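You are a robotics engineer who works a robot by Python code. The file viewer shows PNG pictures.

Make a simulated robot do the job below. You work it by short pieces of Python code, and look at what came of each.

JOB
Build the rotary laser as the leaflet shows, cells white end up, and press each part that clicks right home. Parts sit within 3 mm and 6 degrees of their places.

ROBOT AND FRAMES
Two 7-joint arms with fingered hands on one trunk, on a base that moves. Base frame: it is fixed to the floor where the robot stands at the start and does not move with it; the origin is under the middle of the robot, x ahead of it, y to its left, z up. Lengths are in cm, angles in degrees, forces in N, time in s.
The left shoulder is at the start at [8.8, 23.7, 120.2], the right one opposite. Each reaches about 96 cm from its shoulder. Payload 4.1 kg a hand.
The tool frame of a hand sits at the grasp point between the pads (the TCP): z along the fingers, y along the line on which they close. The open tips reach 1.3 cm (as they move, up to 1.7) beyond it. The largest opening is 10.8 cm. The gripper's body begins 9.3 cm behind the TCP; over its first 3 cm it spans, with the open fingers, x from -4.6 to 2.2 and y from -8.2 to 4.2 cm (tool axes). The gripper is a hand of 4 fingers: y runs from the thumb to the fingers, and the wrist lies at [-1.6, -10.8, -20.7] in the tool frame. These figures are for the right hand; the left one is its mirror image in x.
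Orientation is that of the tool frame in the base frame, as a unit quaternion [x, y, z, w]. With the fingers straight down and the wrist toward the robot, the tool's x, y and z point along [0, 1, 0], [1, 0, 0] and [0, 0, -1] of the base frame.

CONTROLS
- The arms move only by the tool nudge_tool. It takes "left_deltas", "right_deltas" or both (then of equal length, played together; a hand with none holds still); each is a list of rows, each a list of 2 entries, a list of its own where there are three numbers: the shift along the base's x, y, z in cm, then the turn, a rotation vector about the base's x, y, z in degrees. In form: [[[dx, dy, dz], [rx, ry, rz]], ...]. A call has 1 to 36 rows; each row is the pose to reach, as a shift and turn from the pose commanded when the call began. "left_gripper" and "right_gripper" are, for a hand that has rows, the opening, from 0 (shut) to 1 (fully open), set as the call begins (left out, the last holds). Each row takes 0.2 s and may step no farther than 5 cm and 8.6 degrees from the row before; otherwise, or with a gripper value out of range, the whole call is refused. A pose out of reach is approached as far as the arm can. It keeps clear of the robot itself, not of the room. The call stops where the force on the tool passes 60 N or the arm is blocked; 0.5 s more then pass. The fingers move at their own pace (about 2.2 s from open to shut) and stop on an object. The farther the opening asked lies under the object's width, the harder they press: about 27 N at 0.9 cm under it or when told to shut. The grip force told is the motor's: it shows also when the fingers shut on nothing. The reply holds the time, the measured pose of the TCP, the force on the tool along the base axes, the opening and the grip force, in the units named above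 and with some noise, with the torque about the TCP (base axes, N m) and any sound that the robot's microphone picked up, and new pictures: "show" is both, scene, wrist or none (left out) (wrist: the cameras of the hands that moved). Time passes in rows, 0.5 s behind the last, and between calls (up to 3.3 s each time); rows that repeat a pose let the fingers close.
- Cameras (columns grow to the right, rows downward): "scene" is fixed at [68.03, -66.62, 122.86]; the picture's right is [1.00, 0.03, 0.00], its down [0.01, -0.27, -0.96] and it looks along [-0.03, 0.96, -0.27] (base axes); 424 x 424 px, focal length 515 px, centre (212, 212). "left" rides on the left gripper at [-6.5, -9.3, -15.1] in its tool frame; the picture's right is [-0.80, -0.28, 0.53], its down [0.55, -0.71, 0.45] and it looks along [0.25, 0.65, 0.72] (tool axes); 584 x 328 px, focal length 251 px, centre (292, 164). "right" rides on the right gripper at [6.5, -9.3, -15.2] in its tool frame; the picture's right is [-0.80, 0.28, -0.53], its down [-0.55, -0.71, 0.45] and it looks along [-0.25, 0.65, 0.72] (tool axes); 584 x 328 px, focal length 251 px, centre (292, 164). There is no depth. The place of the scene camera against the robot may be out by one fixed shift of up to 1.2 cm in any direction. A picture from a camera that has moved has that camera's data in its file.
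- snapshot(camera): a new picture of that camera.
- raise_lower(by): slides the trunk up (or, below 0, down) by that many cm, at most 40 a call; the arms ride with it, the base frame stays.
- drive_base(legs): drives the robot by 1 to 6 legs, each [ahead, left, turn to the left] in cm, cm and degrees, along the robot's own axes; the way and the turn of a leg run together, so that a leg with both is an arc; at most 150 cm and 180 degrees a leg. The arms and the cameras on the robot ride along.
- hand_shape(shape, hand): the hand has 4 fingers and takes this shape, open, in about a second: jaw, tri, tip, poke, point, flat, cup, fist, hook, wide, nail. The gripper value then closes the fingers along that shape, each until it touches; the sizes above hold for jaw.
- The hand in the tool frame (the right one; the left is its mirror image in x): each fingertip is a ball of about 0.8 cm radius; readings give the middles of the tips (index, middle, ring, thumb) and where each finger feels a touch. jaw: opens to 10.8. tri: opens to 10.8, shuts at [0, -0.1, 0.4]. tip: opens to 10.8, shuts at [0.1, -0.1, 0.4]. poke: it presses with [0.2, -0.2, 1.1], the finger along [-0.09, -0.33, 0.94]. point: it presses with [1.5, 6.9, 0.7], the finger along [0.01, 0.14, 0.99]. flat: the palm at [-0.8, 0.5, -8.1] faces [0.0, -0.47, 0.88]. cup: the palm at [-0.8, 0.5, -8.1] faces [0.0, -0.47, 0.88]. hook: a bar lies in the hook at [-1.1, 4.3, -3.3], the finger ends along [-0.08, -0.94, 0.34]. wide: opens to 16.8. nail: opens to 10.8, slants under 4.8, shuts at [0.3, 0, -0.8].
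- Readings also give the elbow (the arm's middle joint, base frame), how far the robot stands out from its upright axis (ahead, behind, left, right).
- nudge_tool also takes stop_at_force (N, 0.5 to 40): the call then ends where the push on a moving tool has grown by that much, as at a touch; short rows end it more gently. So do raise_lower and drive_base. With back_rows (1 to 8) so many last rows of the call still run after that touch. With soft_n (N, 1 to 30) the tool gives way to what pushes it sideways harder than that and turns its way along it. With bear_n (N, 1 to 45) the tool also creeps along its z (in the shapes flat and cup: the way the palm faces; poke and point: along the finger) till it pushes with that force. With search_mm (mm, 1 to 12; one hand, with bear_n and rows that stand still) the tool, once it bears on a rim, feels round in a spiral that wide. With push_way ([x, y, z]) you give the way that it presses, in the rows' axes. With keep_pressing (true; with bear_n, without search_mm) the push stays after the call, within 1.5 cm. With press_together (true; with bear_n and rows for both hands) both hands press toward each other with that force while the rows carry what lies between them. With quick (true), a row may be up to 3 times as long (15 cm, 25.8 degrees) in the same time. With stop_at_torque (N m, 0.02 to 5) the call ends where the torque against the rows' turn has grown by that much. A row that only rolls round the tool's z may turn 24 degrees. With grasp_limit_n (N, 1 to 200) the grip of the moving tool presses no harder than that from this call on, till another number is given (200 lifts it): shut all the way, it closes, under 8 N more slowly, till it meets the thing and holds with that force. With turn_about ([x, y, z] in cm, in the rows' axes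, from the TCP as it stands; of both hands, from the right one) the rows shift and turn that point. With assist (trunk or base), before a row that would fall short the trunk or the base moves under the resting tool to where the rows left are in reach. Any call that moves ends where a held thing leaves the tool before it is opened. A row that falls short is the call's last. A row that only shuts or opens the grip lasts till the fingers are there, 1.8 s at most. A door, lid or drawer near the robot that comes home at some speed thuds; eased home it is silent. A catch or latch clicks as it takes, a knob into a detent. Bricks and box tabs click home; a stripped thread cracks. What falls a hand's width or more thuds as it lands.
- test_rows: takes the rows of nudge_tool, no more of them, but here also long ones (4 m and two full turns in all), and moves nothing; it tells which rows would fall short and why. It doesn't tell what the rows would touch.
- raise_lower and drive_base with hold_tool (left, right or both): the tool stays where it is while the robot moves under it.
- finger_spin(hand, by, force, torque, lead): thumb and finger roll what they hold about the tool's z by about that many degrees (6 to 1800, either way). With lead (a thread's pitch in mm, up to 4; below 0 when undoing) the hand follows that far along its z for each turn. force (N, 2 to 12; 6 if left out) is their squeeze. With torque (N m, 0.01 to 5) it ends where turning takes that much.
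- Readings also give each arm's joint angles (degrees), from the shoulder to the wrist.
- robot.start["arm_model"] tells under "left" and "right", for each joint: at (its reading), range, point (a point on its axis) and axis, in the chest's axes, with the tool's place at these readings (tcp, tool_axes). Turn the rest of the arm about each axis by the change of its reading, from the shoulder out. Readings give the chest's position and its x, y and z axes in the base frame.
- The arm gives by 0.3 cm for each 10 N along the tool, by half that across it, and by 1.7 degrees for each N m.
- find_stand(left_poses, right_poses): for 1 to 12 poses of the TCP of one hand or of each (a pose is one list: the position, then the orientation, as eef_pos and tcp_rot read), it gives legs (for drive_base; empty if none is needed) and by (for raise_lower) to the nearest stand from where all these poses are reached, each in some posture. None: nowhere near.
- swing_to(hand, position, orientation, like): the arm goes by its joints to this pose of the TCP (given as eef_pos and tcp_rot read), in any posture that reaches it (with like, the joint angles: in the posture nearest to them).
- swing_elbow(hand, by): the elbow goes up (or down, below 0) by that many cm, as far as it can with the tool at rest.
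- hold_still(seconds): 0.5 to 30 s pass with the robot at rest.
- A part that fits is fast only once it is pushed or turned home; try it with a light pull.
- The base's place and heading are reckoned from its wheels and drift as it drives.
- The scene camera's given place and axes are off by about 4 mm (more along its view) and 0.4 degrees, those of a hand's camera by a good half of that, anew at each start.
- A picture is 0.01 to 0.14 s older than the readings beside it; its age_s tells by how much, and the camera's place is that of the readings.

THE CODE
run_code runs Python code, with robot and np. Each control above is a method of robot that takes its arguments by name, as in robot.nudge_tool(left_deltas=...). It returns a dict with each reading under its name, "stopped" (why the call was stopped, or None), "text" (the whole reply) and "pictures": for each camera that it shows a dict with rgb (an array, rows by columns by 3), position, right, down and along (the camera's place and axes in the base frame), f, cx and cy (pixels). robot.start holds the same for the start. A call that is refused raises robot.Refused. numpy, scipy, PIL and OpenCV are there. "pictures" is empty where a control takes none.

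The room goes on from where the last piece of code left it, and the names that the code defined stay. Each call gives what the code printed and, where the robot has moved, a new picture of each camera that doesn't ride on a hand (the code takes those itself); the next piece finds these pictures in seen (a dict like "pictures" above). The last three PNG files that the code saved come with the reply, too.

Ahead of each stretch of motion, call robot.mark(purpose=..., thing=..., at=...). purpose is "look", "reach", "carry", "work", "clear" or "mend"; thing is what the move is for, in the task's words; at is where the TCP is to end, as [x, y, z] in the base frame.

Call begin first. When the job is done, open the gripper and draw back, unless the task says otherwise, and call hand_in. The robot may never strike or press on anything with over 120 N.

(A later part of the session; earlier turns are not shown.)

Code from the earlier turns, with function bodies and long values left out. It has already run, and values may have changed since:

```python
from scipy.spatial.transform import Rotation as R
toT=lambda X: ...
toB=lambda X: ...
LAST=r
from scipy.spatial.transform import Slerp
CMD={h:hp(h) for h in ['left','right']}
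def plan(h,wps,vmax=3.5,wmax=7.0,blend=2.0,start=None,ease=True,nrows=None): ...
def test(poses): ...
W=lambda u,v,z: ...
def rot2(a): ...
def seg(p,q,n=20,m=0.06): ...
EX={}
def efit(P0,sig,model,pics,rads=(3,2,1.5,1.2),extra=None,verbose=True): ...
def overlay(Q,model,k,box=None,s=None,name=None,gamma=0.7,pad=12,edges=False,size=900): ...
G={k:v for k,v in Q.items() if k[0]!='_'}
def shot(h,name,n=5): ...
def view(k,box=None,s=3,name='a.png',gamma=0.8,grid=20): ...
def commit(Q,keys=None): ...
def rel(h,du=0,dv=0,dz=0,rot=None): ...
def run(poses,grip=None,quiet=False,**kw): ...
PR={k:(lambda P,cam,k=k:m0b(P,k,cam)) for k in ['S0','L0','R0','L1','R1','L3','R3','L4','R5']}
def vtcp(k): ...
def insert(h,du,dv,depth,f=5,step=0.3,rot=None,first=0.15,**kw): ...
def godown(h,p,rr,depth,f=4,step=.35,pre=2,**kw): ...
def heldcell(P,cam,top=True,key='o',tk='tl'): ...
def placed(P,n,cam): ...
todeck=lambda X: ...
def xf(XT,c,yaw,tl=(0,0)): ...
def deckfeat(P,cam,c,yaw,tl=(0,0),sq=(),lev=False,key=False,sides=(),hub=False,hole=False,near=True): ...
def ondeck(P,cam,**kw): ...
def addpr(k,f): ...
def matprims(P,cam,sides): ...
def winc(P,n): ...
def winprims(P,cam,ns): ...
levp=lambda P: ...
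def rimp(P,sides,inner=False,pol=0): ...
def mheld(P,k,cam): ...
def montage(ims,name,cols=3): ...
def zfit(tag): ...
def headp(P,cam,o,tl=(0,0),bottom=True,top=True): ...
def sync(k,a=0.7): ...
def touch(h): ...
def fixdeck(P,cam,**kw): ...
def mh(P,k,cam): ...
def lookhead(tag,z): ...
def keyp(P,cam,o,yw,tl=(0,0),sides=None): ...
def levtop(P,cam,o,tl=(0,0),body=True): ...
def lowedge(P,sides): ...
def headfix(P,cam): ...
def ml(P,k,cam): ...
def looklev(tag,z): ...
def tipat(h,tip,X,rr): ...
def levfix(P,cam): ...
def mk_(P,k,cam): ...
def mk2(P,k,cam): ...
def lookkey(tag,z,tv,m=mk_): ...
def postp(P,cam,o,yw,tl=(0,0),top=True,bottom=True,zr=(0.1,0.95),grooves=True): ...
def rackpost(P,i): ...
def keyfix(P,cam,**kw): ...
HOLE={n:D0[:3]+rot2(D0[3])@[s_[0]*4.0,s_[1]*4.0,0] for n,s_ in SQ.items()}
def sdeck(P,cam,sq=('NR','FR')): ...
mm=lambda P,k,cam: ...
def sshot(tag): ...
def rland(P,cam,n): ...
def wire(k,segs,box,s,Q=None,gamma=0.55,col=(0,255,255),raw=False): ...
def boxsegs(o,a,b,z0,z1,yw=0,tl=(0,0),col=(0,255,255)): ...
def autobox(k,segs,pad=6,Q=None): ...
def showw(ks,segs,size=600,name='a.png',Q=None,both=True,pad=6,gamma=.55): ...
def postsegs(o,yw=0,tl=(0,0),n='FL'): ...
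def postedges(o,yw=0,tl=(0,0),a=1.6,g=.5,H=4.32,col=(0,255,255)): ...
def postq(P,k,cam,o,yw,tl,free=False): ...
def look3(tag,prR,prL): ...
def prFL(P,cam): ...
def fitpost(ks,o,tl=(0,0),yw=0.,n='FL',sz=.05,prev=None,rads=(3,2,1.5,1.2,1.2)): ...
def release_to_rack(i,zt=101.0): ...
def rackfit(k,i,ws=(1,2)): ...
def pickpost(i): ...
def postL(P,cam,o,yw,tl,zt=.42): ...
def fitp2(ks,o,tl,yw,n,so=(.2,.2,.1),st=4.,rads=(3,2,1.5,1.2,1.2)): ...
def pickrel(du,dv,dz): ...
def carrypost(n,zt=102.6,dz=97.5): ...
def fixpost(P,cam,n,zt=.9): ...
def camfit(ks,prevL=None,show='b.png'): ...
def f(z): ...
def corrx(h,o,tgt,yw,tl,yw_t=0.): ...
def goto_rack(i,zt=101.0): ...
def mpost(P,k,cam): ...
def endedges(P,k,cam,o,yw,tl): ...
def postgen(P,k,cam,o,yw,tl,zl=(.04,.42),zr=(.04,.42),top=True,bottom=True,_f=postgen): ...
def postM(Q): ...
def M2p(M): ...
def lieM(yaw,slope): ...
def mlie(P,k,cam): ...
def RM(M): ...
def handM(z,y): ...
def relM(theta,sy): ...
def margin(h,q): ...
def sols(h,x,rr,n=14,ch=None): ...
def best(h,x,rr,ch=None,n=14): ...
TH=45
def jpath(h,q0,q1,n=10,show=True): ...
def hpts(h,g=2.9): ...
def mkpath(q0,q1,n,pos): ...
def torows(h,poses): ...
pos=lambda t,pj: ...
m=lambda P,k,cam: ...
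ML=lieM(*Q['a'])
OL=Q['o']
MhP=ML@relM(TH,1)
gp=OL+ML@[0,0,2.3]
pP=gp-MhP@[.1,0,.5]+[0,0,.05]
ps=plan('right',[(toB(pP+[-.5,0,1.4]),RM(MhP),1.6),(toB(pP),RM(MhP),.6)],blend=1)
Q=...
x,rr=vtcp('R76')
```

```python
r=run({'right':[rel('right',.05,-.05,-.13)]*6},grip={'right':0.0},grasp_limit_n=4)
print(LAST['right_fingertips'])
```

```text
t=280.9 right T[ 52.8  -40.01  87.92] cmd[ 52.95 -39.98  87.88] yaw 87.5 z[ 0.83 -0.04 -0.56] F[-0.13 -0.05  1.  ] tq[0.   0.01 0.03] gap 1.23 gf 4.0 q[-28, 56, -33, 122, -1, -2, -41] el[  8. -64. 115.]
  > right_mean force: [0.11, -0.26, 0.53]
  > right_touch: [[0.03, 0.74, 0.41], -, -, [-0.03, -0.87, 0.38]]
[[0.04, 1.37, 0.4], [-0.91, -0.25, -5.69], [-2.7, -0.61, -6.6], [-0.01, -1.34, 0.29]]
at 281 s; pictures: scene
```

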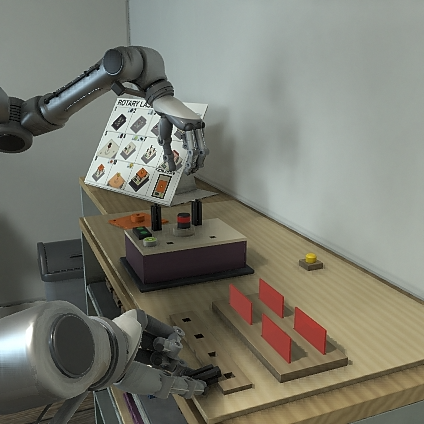

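```python
MhF=rot2(-90)@relM(TH,1);pF=HOLE['FR']+[0,0,2.3]-MhF@[.05,0,.5]
robot.mark(purpose="mend",thing="the toppled post",at=toB(pF).tolist())
c,cr=CMD['right'];sl=Slerp([0,1],R.concatenate([cr,RM(MhF)]));cT=toT(c)
wp=[(toB(cT+[0,0,1.5]),cr,.8),(toB(cT+[1.5,3,8]),sl(.25),3),(toB(pF+[-5,-8,5.5]),sl(.8),3.5),(toB(pF+[0,0,4]),sl(1),3),(toB(pF+[0,0,1.2]),sl(1),1.2)]
ps=plan('right',wp,vmax=3.5,wmax=7.5,blend=2);test({'right':ps})
for p,r in ps[::2]+ps[-1:]:
    X=toT(p+r.apply(hpts('right')));tip=toT(p+r.apply([.05,0,.5]+relM(TH,1).T@[0,0,-2.85]))
    print(toT(p).round(1),'plug',tip.round(1),'lowest',X[np.argmin(X[:,2])].round(1))
```

```text
23 rows: every row is in reach
right fingertips at the last pose, as now bent (base frame): [[67.2, 20.5, 96.9], [67.7, 15.2, 100.5], [68.1, 13.3, 99.9], [64.7, 19.3, 96.9]]
[ 52.9 -40.   88.1] plug [ 56.1 -40.1  88.3] lowest [ 54.1 -37.   87.4]
[ 53.1 -39.7  89.7] plug [ 56.2 -40.   89.9] lowest [ 53.8 -42.8  88.9]
[ 53.7 -38.5  92.7] plug [ 56.8 -39.   92.3] lowest [ 54.  -41.4  91.4]
[ 54.6 -36.7  95.5] plug [ 57.5 -37.6  94.6] lowest [ 54.2 -39.4  93.8]
[ 56.3 -32.8  97. ] plug [ 58.9 -33.8  95.5] lowest [ 55.4 -35.1  95. ]
[ 58.2 -28.5  98.2] plug [ 60.4 -29.5  96.1] lowest [ 56.7 -30.3  96. ]
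[ 60.2 -24.1  99.4] plug [ 61.9 -25.   96.9] lowest [ 58.1 -25.3  97.2]
[ 62.1 -19.8 100.6] plug [ 63.3 -20.4  97.7] lowest [ 59.6 -20.4  98.6]
[ 64.4 -15.3 101. ] plug [ 65.  -15.6  97.9] lowest [ 61.6 -15.2  99.4]
[ 67.3 -10.6 100.1] plug [ 67.5 -10.4  96.9] lowest [ 64.3 -10.   99.1]
[68.3 -9.  98.3] plug [68.3 -8.6 95.1] lowest [71.3 -8.1 97.4]
[68.3 -9.  97.1] plug [68.3 -8.6 93.9] lowest [71.3 -8.1 96.2]
[68.3 -9.  97.1] plug [68.3 -8.6 93.9] lowest [71.3 -8.1 96.2]
at 281 s; pictures: scene
```

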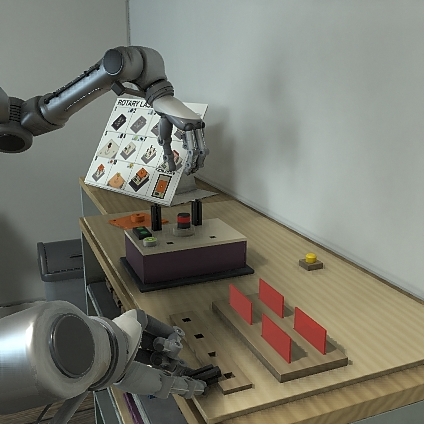

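```python
r=run({'right':ps});print(LAST['right_fingertips'])
shot('right','R77');shot('left','L77');sshot('77')
view('R77',(0,0,584,328),3,'a.png',gamma=.65);view('L77',None,3,'b.png')
```

```text
t=286.7 right T[68.38 -9.   97.28] cmd[68.34 -8.99 97.06] yaw 0.2 z[-0.01  0.71 -0.71] F[ 0.01 -0.22 -0.4 ] tq[ 0.05  0.03 -0.03] gap 1.22 gf 3.6 q[9, 14, -35, 120, 17, -62, 61] el[ 30. -42.  98.]
  > right_touch: [[0.09, 0.82, 0.5], -, -, [0.01, -0.86, 0.35]]
[[0.1, 1.33, 0.43], [-0.81, -0.35, -6.01], [-2.74, -0.66, -6.75], [-0.01, -1.34, 0.29]]
at 287 s; pictures: scene, a.png, b.png
```

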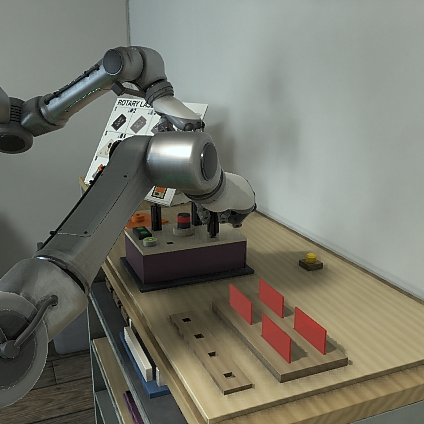

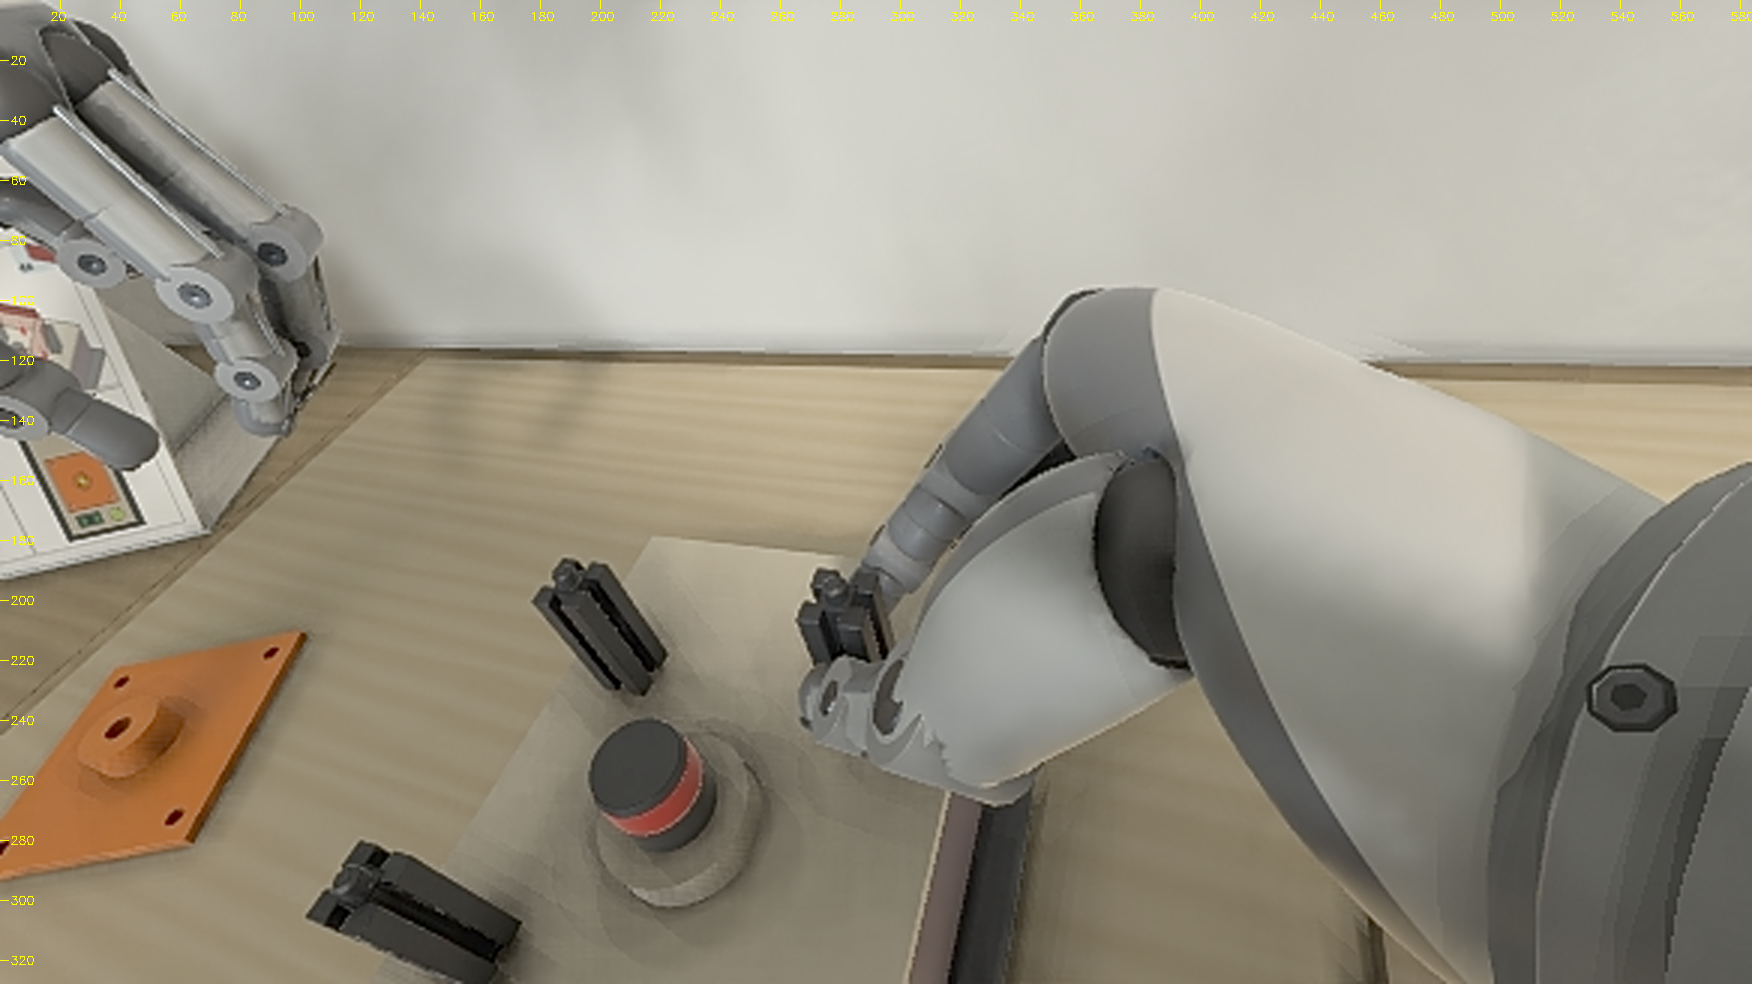

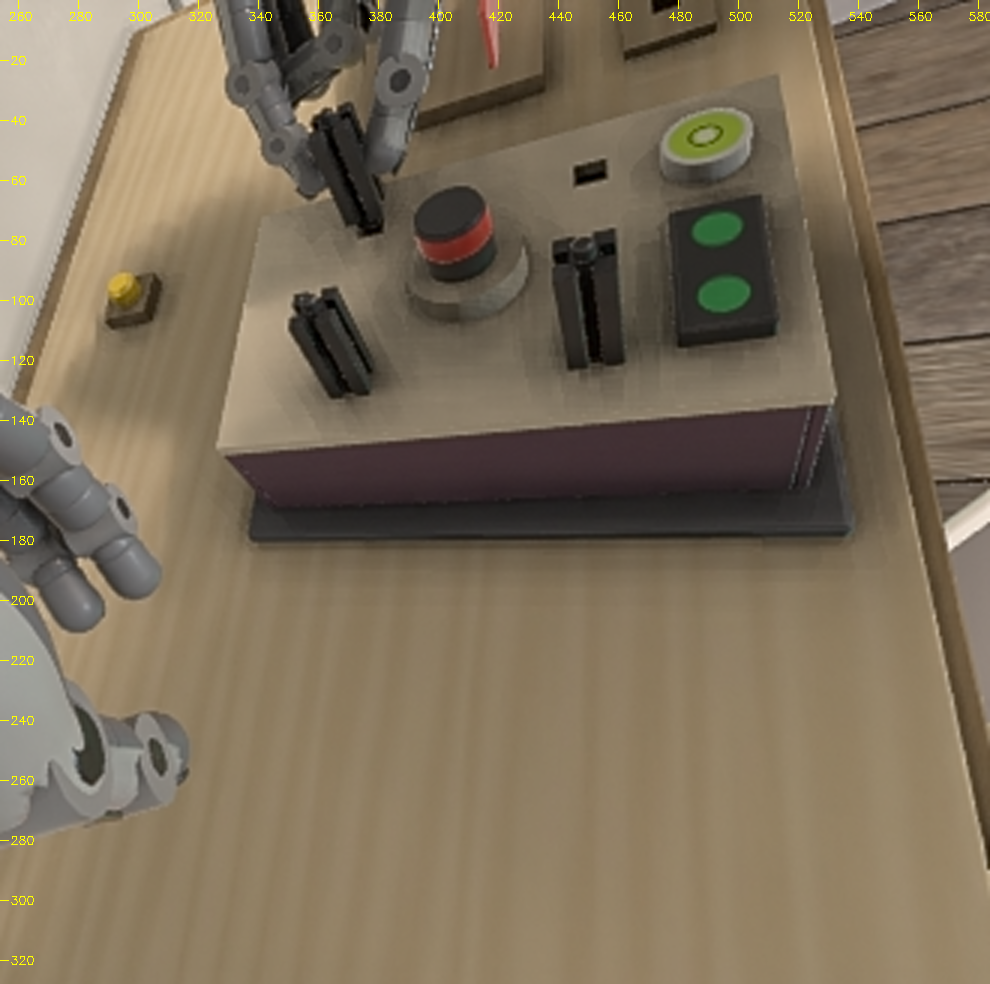

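```python
PR['R77']=lambda P,cam:fixpost(P,cam,'FL')+fixpost(P,cam,'NL')+headfix(P,cam)+[('de',seg([73.84,-5.5,93.24],[73.84,1.5,93.24],10),0),('de',seg([60.5,-11.1,92.62],[66,-11.1,92.62],10),0)]
PR['L77']=PR['L69'];ks=['R77','L77','S77']
camfit(ks,'L72')
showw(ks,postsegs([68.38,-8.6,94.55],0,(0,0),'FR'))
```

```text
edges 399 median |res| px 0.26
   exR77 [ 0.08  0.1   0.06 -0.06  0.06 -0.07] +- [0.04 0.04 0.03 0.09 0.1  0.1 ]
   exL77 [ 0.05  0.02  0.    0.17 -0.05  0.08] +- [0.04 0.05 0.03 0.09 0.08 0.07]
R77 vTCP [68.41 -9.15 97.03] [44.77  0.24 -0.02]
L77 vTCP [ 69.95  13.06 102.17] [ -0.19  -0.33 -55.12]
at 287 s; pictures: b.png, a.png
```

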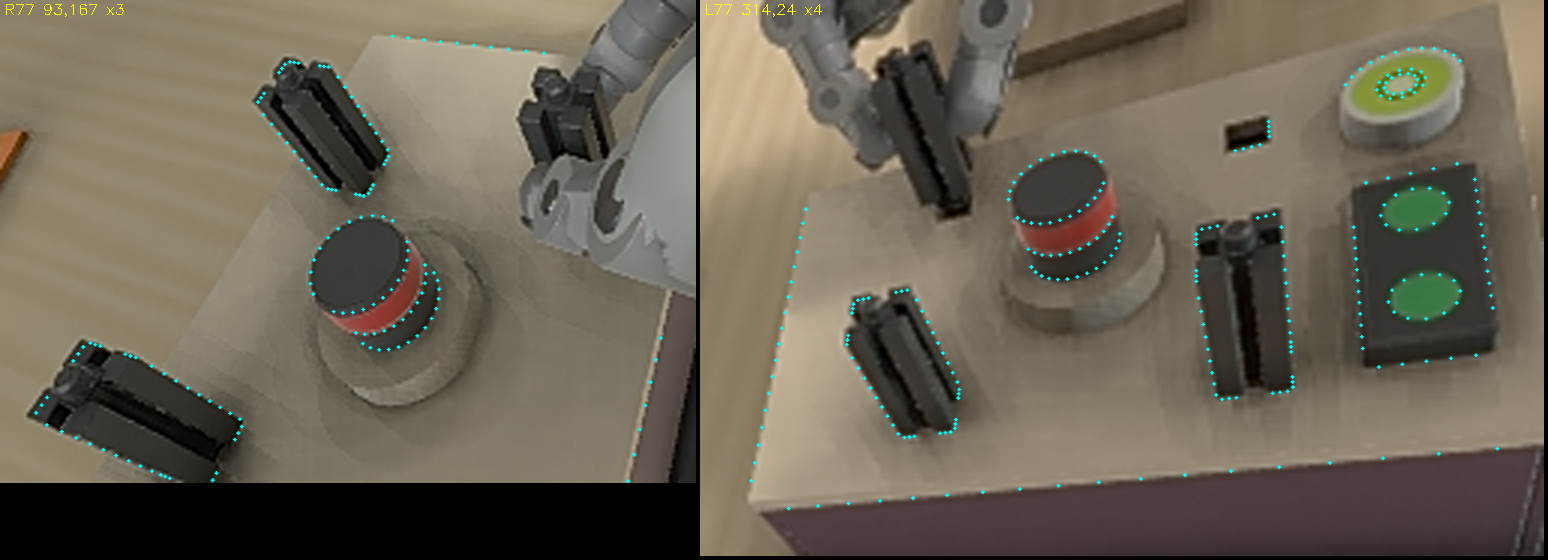

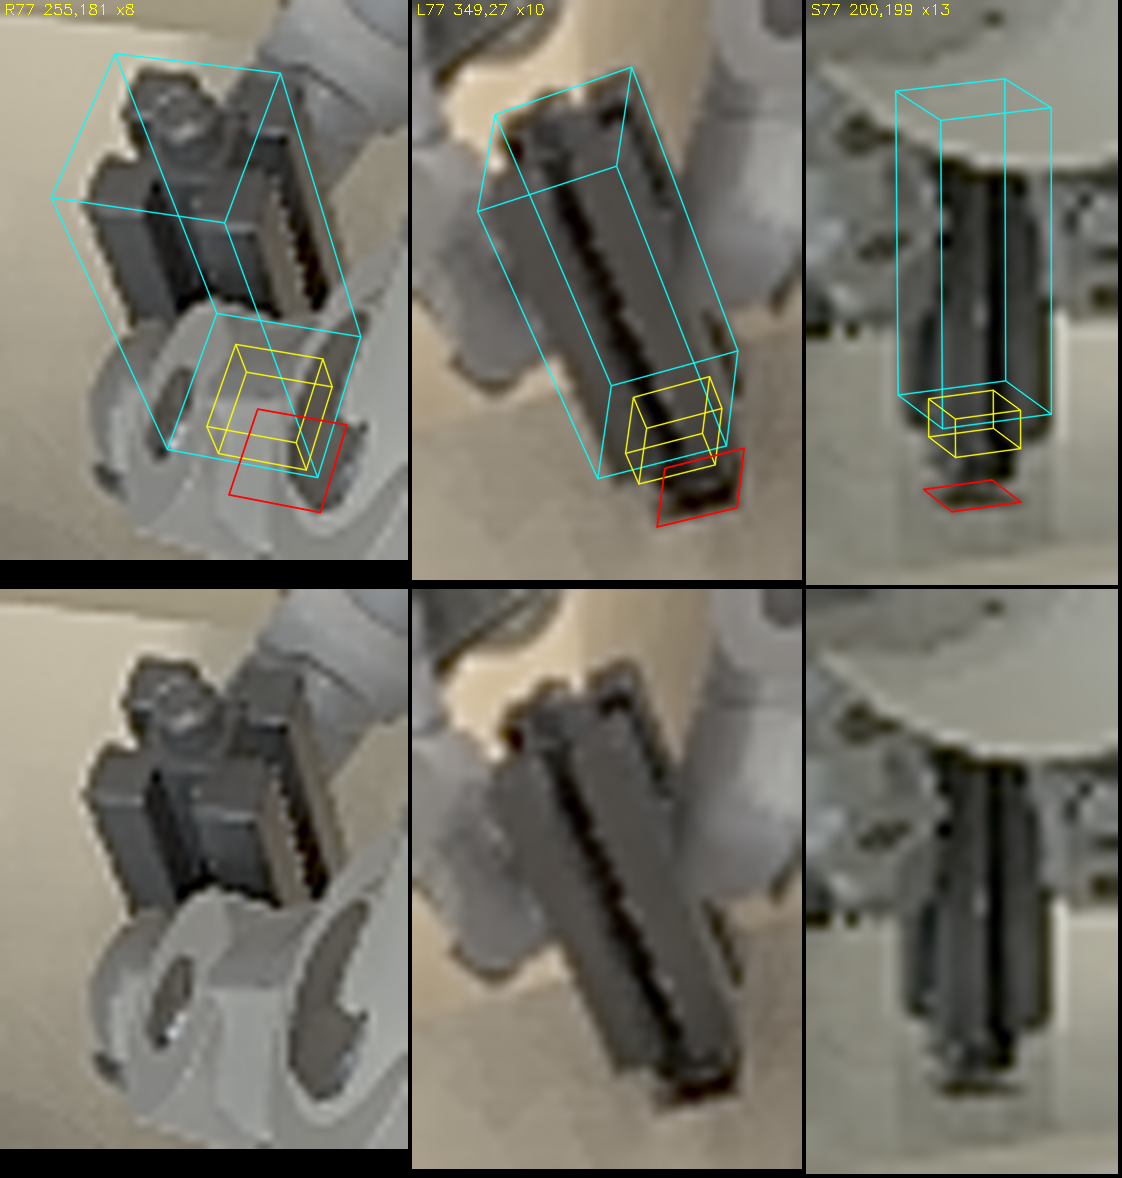

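```python
def mpost(P,k,cam):
    a=(P,k,cam,P['o'],P['yw'],P['tl'])
    if k[0]=='R':return postgen(*a,zl=(.55,.96),zr=(.4,.75),top=(0,1),bottom=False)
    if k[0]=='L':return postgen(*a,zl=(.04,.35),zr=(.04,.3),top=(3,0),bottom=(1,))+postgen(*a,zl=None,zr=(.7,.96),top=False,bottom=False)
    return postgen(*a,zl=(.04,.3),zr=(.04,.3),top=False,bottom=(3,))+postq(*a)[3:]
Q=fitp2(ks,[68.33,-8.78,94.3],(0,0),0.,'FR',so=(.2,.2,.2),rads=(2.5,2,1.5,1.2))
```

```text
edges 103 median |res| px 0.19
   o [68.3  -8.76 94.32] +- [0.03 0.04 0.02]
   yw 1.73 +- 1.07
   tl [ 1.63 -0.44] +- [0.54 0.74]
plug tip [68.29 -8.76 93.77] to hole [ 0.05  0.16 -0.53]
at 287 s; pictures: a.png
```

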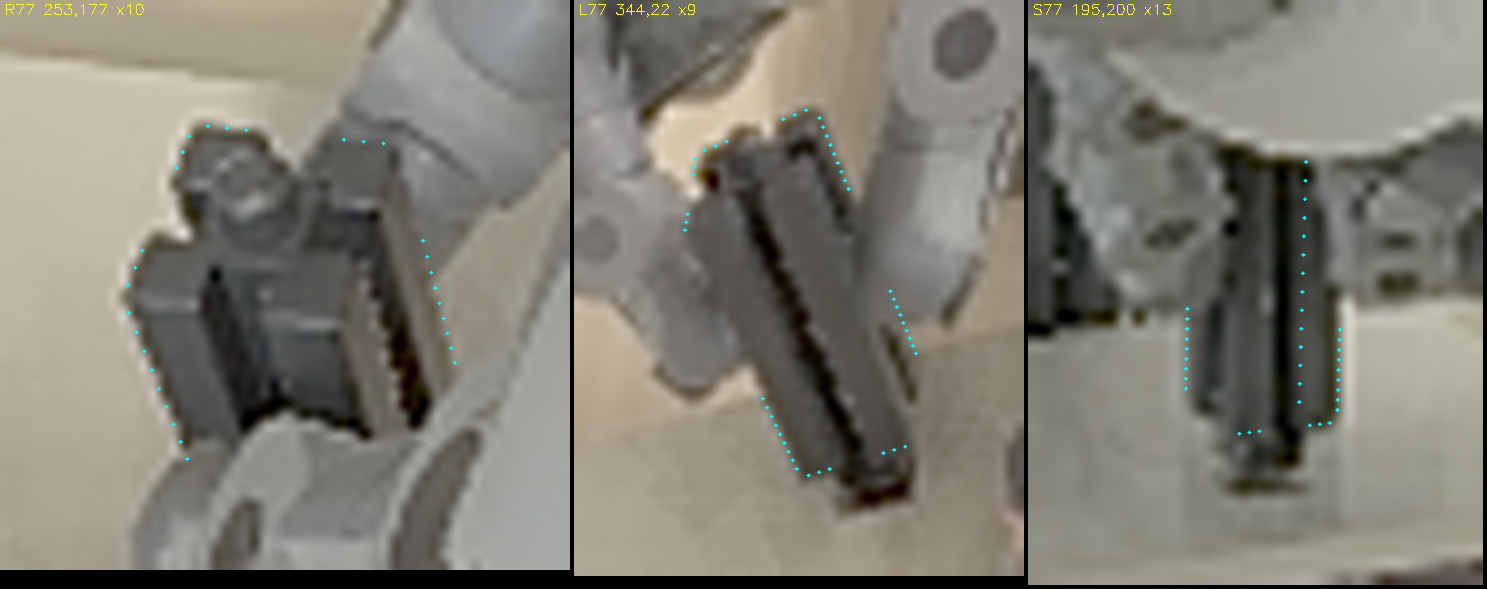

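```python
sync('R77',1.0)
p,rr=corrx('right',Q['tip'],[68.34,-8.6,93.42],1.4,(1.4,-.3))
run({'right':plan('right',[(p,rr)],ease=False,nrows=2)},stop_at_force=3)
x,r0=vtcp('R77');INH=r0.inv().apply(toB(Q['o'])-x)
ks=look3('78',PR['R77'],PR['L77']);camfit(ks,'L77',show=None)
x,r0=vtcp('R78');o=toT(x+r0.apply(INH));print(o)
Q=fitp2(ks,o,(0,0),0.,'FR',so=(.1,.1,.05),rads=(2.5,2,1.5,1.2))
```

```text
sync right [ 0.07 -0.17 -0.03] [-0.23  0.22  0.07]
t=287.6 right T[68.32 -8.68 96.97] cmd[68.37 -8.98 96.68] yaw -1.3 z[ 0.03  0.7  -0.71] F[-0.95  0.32 -0.9 ] tq[0. 0. 0.] gap 1.22 gf 4.2 q[8, 13, -36, 120, 13, -61, 61] el[ 29. -40.  97.]
  > right_touch: [[0.1, 0.8, 0.57], -, -, [-0.09, -0.87, 0.39]]
edges 394 median |res| px 0.25
   exR78 [ 0.12  0.03 -0.04 -0.02  0.06 -0.08] +- [0.04 0.04 0.03 0.09 0.1  0.1 ]
   exL78 [ 0.05  0.02  0.01  0.2  -0.04  0.12] +- [0.04 0.05 0.03 0.09 0.08 0.07]
R78 vTCP [68.38 -8.87 96.76] [44.49 -1.8  -0.84]
L78 vTCP [ 69.95  13.08 102.17] [ -0.19  -0.33 -55.16]
[68.36 -8.49 94.05]
edges 101 median |res| px 0.18
   o [68.33 -8.47 94.08] +- [0.02 0.04 0.02]
   yw 0.71 +- 1.0
   tl [ 0.18 -0.71] +- [0.52 0.65]
plug tip [68.33 -8.47 93.53] to hole [ 0.01 -0.13 -0.29]
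at 288 s; pictures: scene, a.png
```

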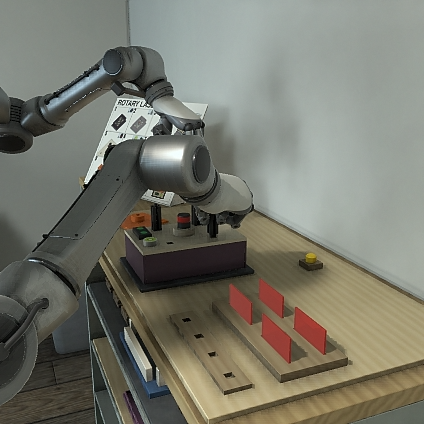

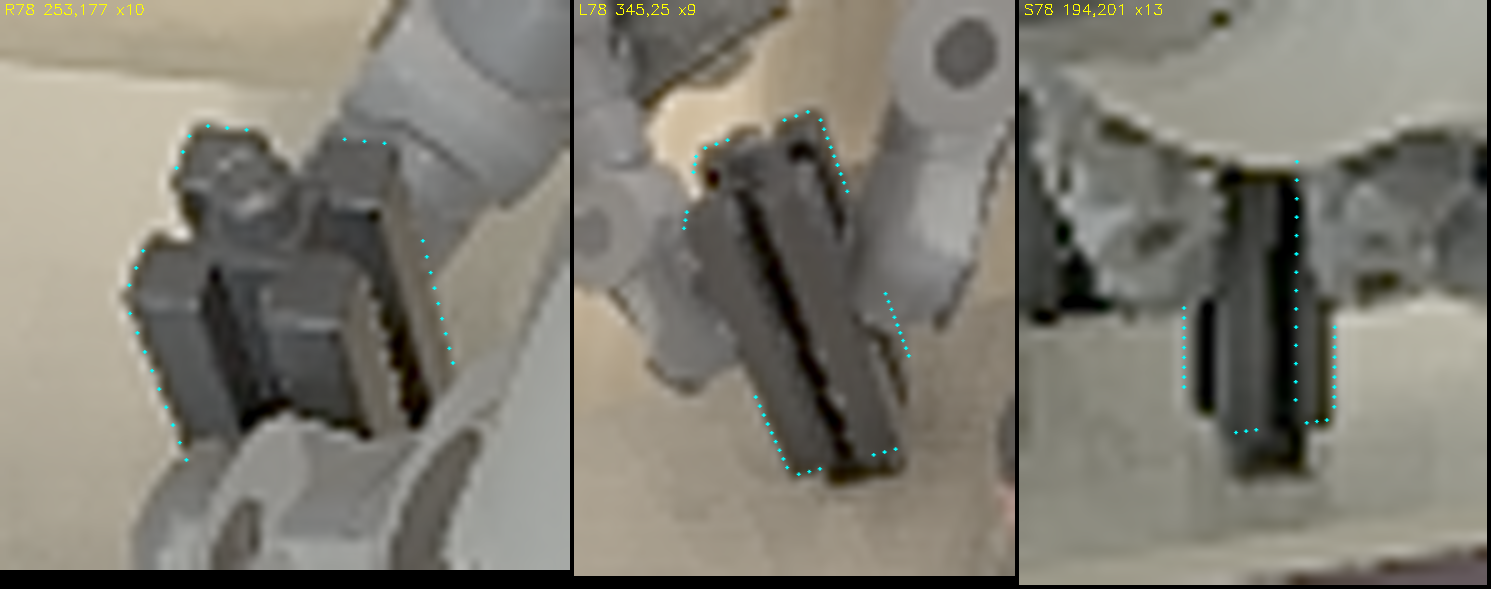

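```python
robot.mark(purpose="work",thing="a post",at=W(68.37,-9,95.8).tolist())
r=insert('right',0,-.11,1.05,f=8,step=.22,first=.12)
ks=look3('79',PR['R77'],PR['L77']);camfit(ks,'L78',show=None)
x,r0=vtcp('R79');o=toT(x+r0.apply(INH));print(o,LAST['right_fingertips'])
Q=fitp2(ks,o,(0,0),0.,'FR',so=(.1,.1,.3),rads=(3,2.5,2,1.5,1.2))
```

```text
t=289.3 right T[68.36 -9.02 96.12] cmd[68.37 -9.09 95.63] yaw -1.3 z[ 0.03  0.7  -0.71] F[ 0.62 -0.82  6.5 ] tq[0.01 0.01 0.  ] gap 1.23 gf 4.0 q[7, 13, -36, 118, 14, -59, 61] el[ 29. -41.  98.]
  > right_touch: [[0.11, 0.87, 0.48], -, -, [0.04, -0.79, 0.32]]
edges 400 median |res| px 0.25
   exR79 [ 0.1   0.09  0.03 -0.06  0.05 -0.1 ] +- [0.04 0.04 0.03 0.09 0.1  0.1 ]
   exL79 [ 0.03  0.02  0.02  0.21 -0.01  0.13] +- [0.04 0.05 0.03 0.09 0.08 0.07]
R79 vTCP [68.43 -9.15 95.93] [44.76 -1.97 -0.81]
L79 vTCP [ 69.93  13.03 102.18] [ -0.17  -0.33 -55.19]
[68.41 -8.75 93.22] [[0.1, 1.33, 0.43], [-0.81, -0.35, -6.01], [-2.74, -0.66, -6.75], [-0.01, -1.34, 0.29]]
edges 78 median |res| px 0.26
   o [68.37 -8.69 93.38] +- [0.03 0.05 0.04]
   yw -1.41 +- 1.62
   tl [ 1.55 -1.89] +- [0.7  0.94]
plug tip [68.36 -8.67 92.83] to hole [-0.01  0.07  0.41]
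at 289 s; pictures: scene, a.png
```

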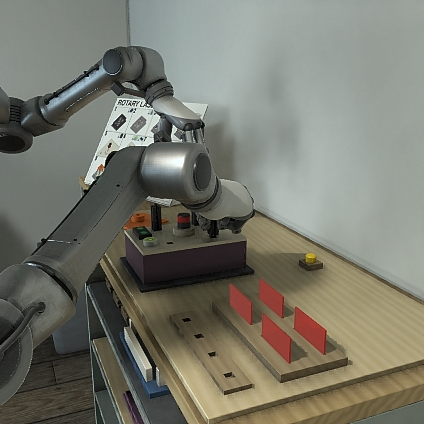

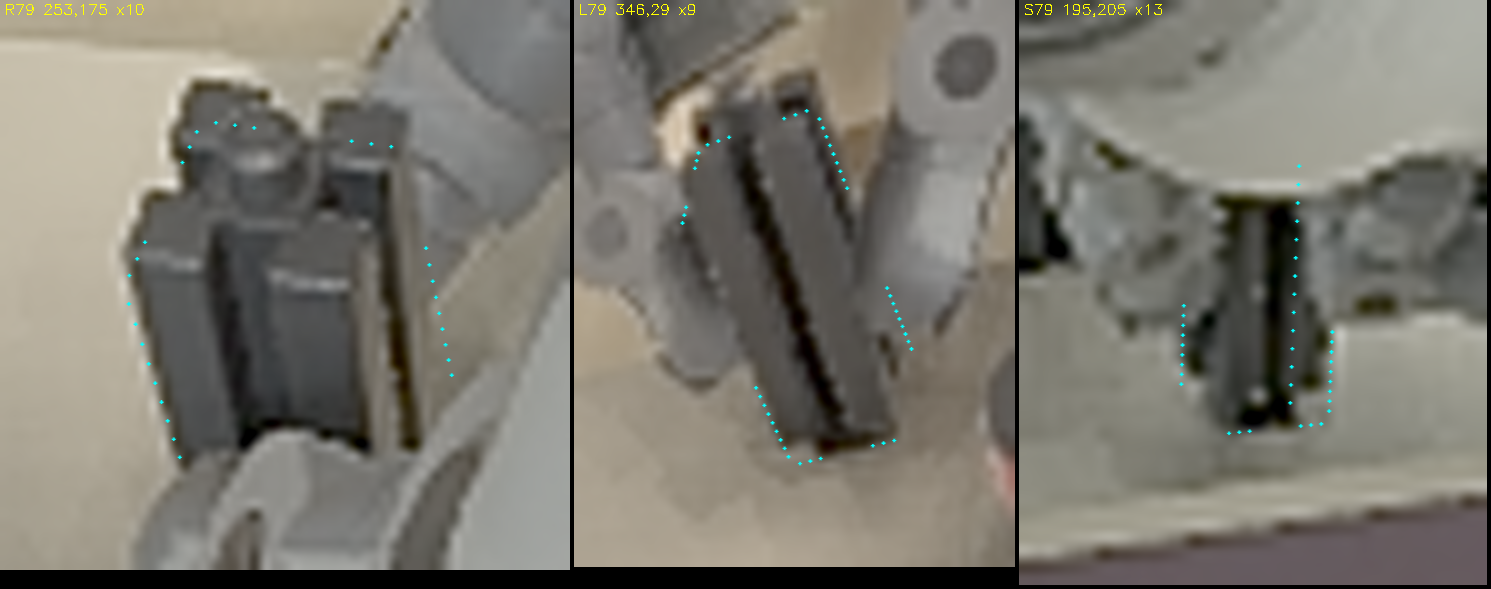

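```python
Q=fitp2(ks,[68.33,-8.55,93.8],(1,-3),-1.,'FR',so=(.2,.2,.1),rads=(3,2.5,2,1.5,1.2))
showw(ks,postsegs(Q['o'],Q['yw'],Q['tl'],'FR'),name='b.png')
```

```text
edges 91 median |res| px 0.19
   o [68.35 -8.55 93.9 ] +- [0.03 0.04 0.03]
   yw 1.12 +- 1.01
   tl [ 0.98 -5.41] +- [0.58 0.7 ]
plug tip [68.35 -8.5  93.35] to hole [-0.   -0.1  -0.11]
at 289 s; pictures: a.png, b.png
```

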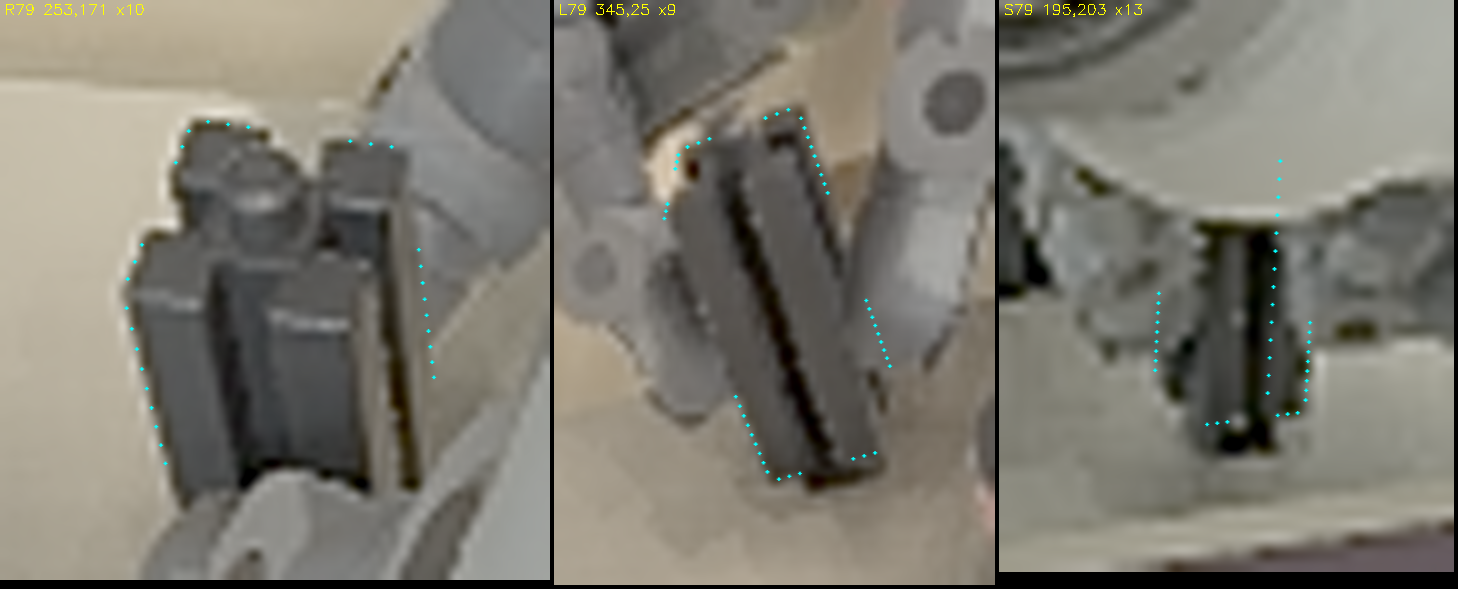

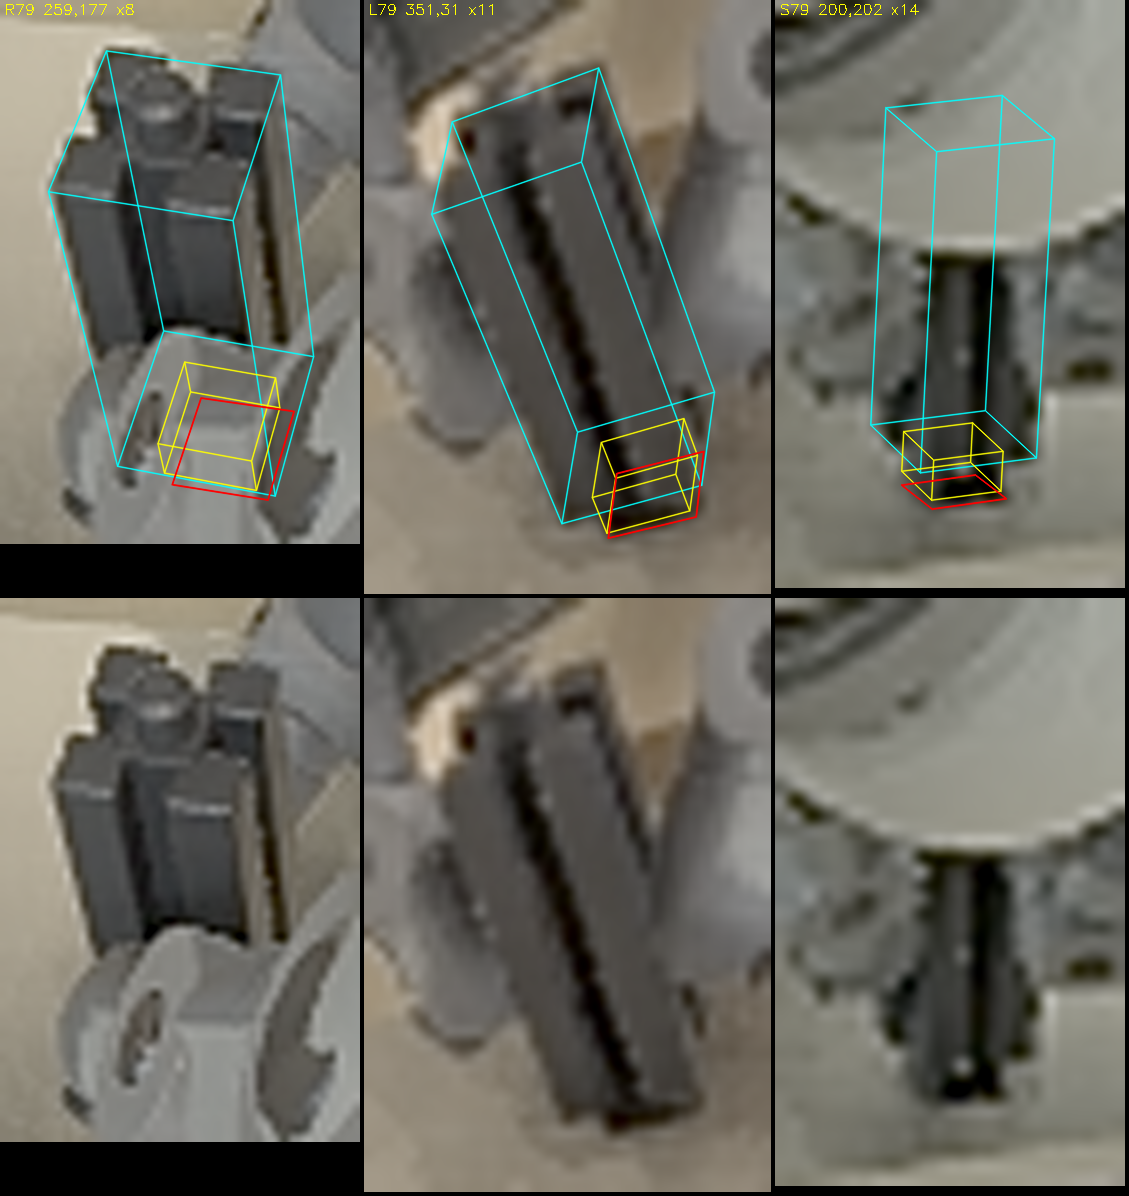

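```python
x,r0=vtcp('R79');INH=r0.inv().apply(toB(Q['o'])-x)
CMD['right']=(x.copy(),CMD['right'][1])
p,rr=corrx('right',Q['tip'],[68.34,-8.62,93.35+.42],1.,(.8,-4.8))
run({'right':[rel('right',0,0,.3),(p,rr)]})
ks=look3('80',PR['R77'],PR['L77']);camfit(ks,'L79',show=None)
x,r0=vtcp('R80');o=toT(x+r0.apply(INH));print(o,LAST['right_fingertips'])
Q=fitp2(ks,o,(0,0),0.,'FR',so=(.1,.1,.1),rads=(3,2.5,2,1.5,1.2))
```

```text
t=290.2 right T[68.24 -8.85 96.22] cmd[68.38 -9.05 96.39] yaw -2.6 z[ 0.06  0.64 -0.76] F[-0.71 -0.12  1.  ] tq[-0.04 -0.01 -0.01] gap 1.24 gf 3.8 q[8, 11, -37, 119, 8, -64, 62] el[ 29. -40.  98.]
  > right_touch: [[0.13, 0.75, 0.33], -, -, [0.02, -0.76, 0.32]]
edges 396 median |res| px 0.26
   exR80 [ 0.05 -0.02 -0.04  0.02  0.   -0.07] +- [0.04 0.04 0.03 0.09 0.1  0.1 ]
   exL80 [ 0.02  0.03  0.03  0.22 -0.01  0.14] +- [0.04 0.05 0.03 0.09 0.08 0.07]
R80 vTCP [68.38 -8.95 96.06] [39.97 -2.99 -1.76]
L80 vTCP [ 69.97  13.11 102.16] [ -0.21  -0.34 -55.2 ]
[68.34 -8.52 93.99] [[0.1, 1.33, 0.43], [-0.81, -0.35, -6.01], [-2.74, -0.66, -6.75], [-0.01, -1.34, 0.29]]
edges 91 median |res| px 0.17
   o [68.34 -8.49 93.98] +- [0.02 0.04 0.03]
   yw 0.64 +- 1.01
   tl [-0.71 -2.  ] +- [0.55 0.65]
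plug tip [68.34 -8.47 93.43] to hole [-0.   -0.13 -0.19]
at 290 s; pictures: scene, a.png
```

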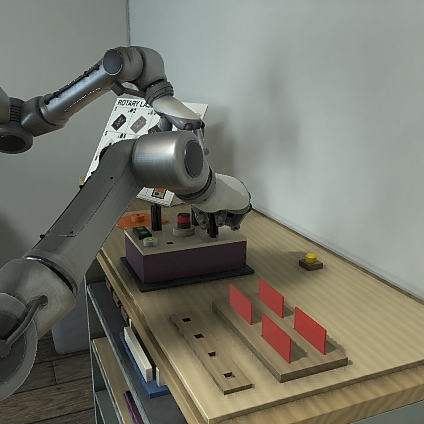

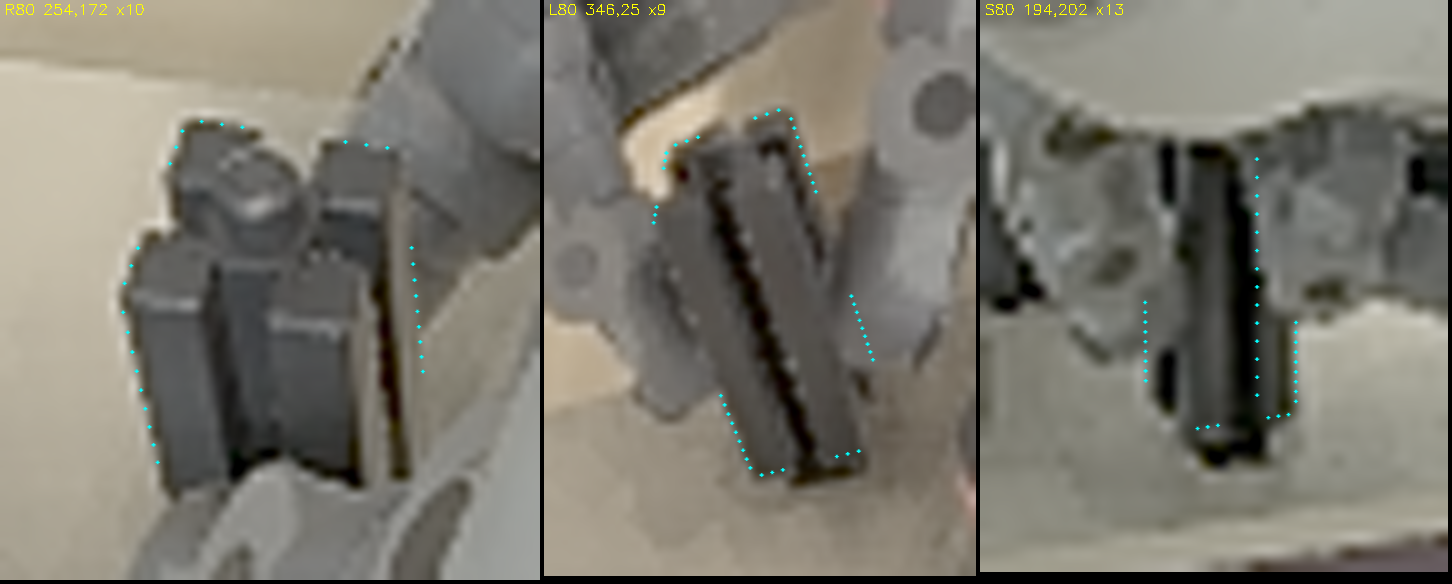

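```python
x,r0=vtcp('R80');INH=r0.inv().apply(toB(Q['o'])-x)
run({'right':[rel('right',0,-.08,-.12,rot=[-1.2,0,0])]})
ks=look3('81',PR['R77'],PR['L77']);camfit(ks,'L80',show=None)
x,r0=vtcp('R81');o=toT(x+r0.apply(INH));print(o)
Q=fitp2(ks,o,(0,-1),0.,'FR',so=(.1,.1,.1),rads=(3,2.5,2,1.5,1.2))
```

```text
t=290.9 right T[68.28 -8.78 96.12] cmd[68.38 -9.13 96.27] yaw -2.1 z[ 0.05  0.62 -0.78] F[ 0.34 -0.7   4.2 ] tq[-0.01 -0.03  0.  ] gap 1.1 gf 4.0 q[9, 12, -38, 119, 7, -65, 61] el[ 30. -40.  97.]
  > right_touch: [[0.03, 0.81, 0.46], -, -, [0.0, -0.73, 0.36]]
edges 403 median |res| px 0.27
   exR81 [ 0.03  0.08 -0.02 -0.04 -0.01 -0.1 ] +- [0.04 0.04 0.03 0.09 0.1  0.09]
   exL81 [ 0.02  0.03  0.03  0.23 -0.    0.15] +- [0.04 0.05 0.03 0.09 0.08 0.07]
R81 vTCP [68.31 -9.06 96.04] [38.61 -2.9  -1.29]
L81 vTCP [ 69.97  13.06 102.17] [ -0.19  -0.33 -55.22]
[68.26 -8.65 93.95]
edges 93 median |res| px 0.19
   o [68.29 -8.57 93.96] +- [0.03 0.05 0.03]
   yw -0.11 +- 1.15
   tl [-1.26 -3.65] +- [0.55 0.78]
plug tip [68.3  -8.54 93.41] to hole [ 0.04 -0.06 -0.17]
at 291 s; pictures: scene, a.png
```

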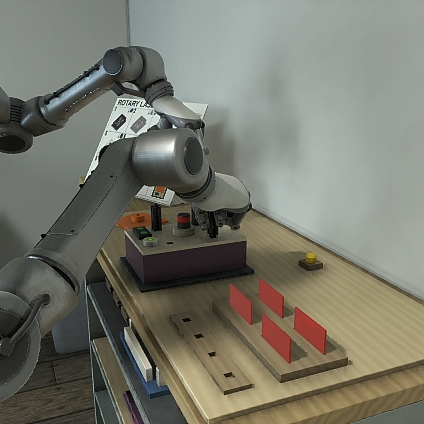

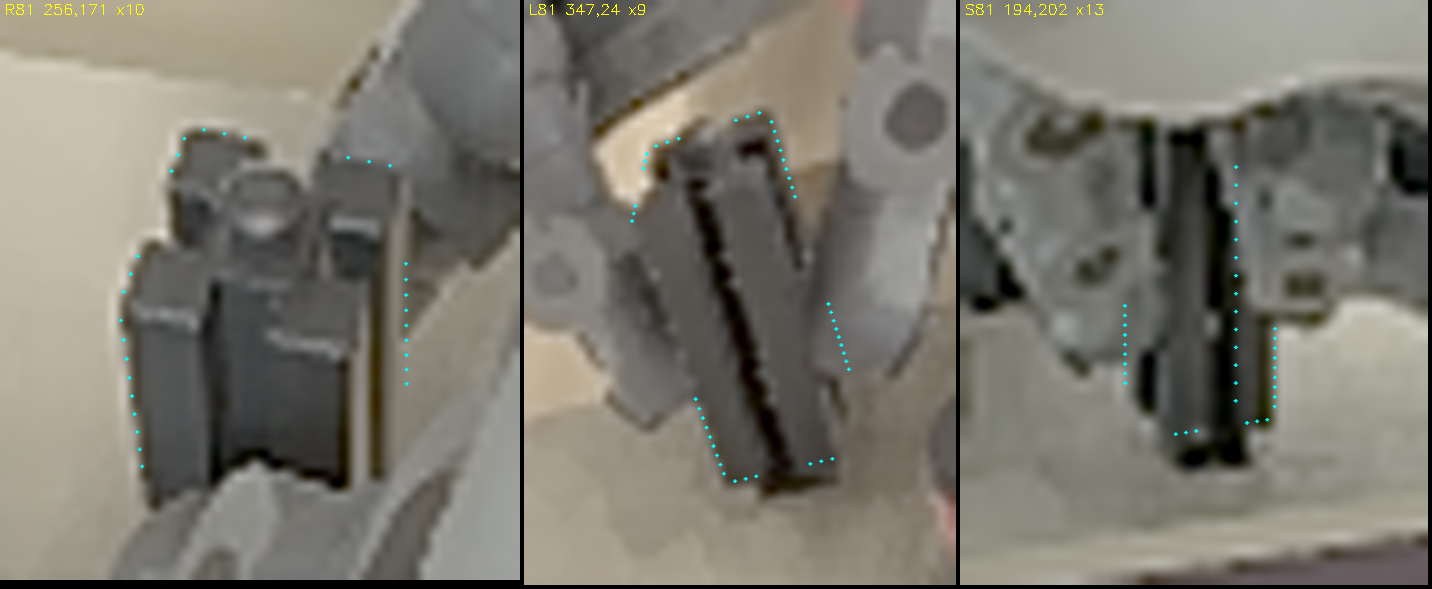

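```python
x,r0=vtcp('R81');INH=r0.inv().apply(toB(Q['o'])-x)
CMD['right']=(x.copy(),CMD['right'][1])
p,rr=corrx('right',Q['tip'],[68.34,-8.66,93.41+.58],0.,(-1.1,-3.5))
run({'right':[rel('right',0,0,.45),(p,rr)]})
ks=look3('82',PR['R77'],PR['L77']);camfit(ks,'L81',show=None)
x,r0=vtcp('R82');o=toT(x+r0.apply(INH));print(o)
Q=fitp2(ks,o,(0,0),0.,'FR',so=(.1,.1,.1),rads=(3,2.5,2,1.5,1.2))
```

```text
t=292.0 right T[68.29 -8.88 96.67] cmd[68.39 -9.02 96.64] yaw -2.0 z[ 0.04  0.57 -0.82] F[-1.03 -0.09  0.4 ] tq[ 0.02  0.01 -0.01] gap 1.17 gf 3.9 q[12, 13, -40, 120, 6, -70, 64] el[ 32. -40.  98.]
  > right_touch: [[0.14, 0.79, 0.42], -, -, [-0.02, -0.85, 0.45]]
edges 397 median |res| px 0.26
   exR82 [ 0.06  0.07  0.09 -0.01  0.04 -0.06] +- [0.04 0.04 0.03 0.09 0.1  0.09]
   exL82 [ 0.02  0.02  0.04  0.22 -0.    0.15] +- [0.04 0.05 0.03 0.09 0.08 0.07]
R82 vTCP [68.44 -9.05 96.47] [34.97 -1.93 -1.55]
L82 vTCP [ 69.97  13.06 102.18] [ -0.19  -0.32 -55.21]
[68.38 -8.7  94.37]
edges 94 median |res| px 0.16
   o [68.33 -8.8  94.31] +- [0.02 0.03 0.02]
   yw 1.13 +- 0.98
   tl [0.58 3.96] +- [0.51 0.6 ]
plug tip [68.32 -8.83 93.76] to hole [ 0.02  0.24 -0.52]
at 292 s; pictures: scene, a.png
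```

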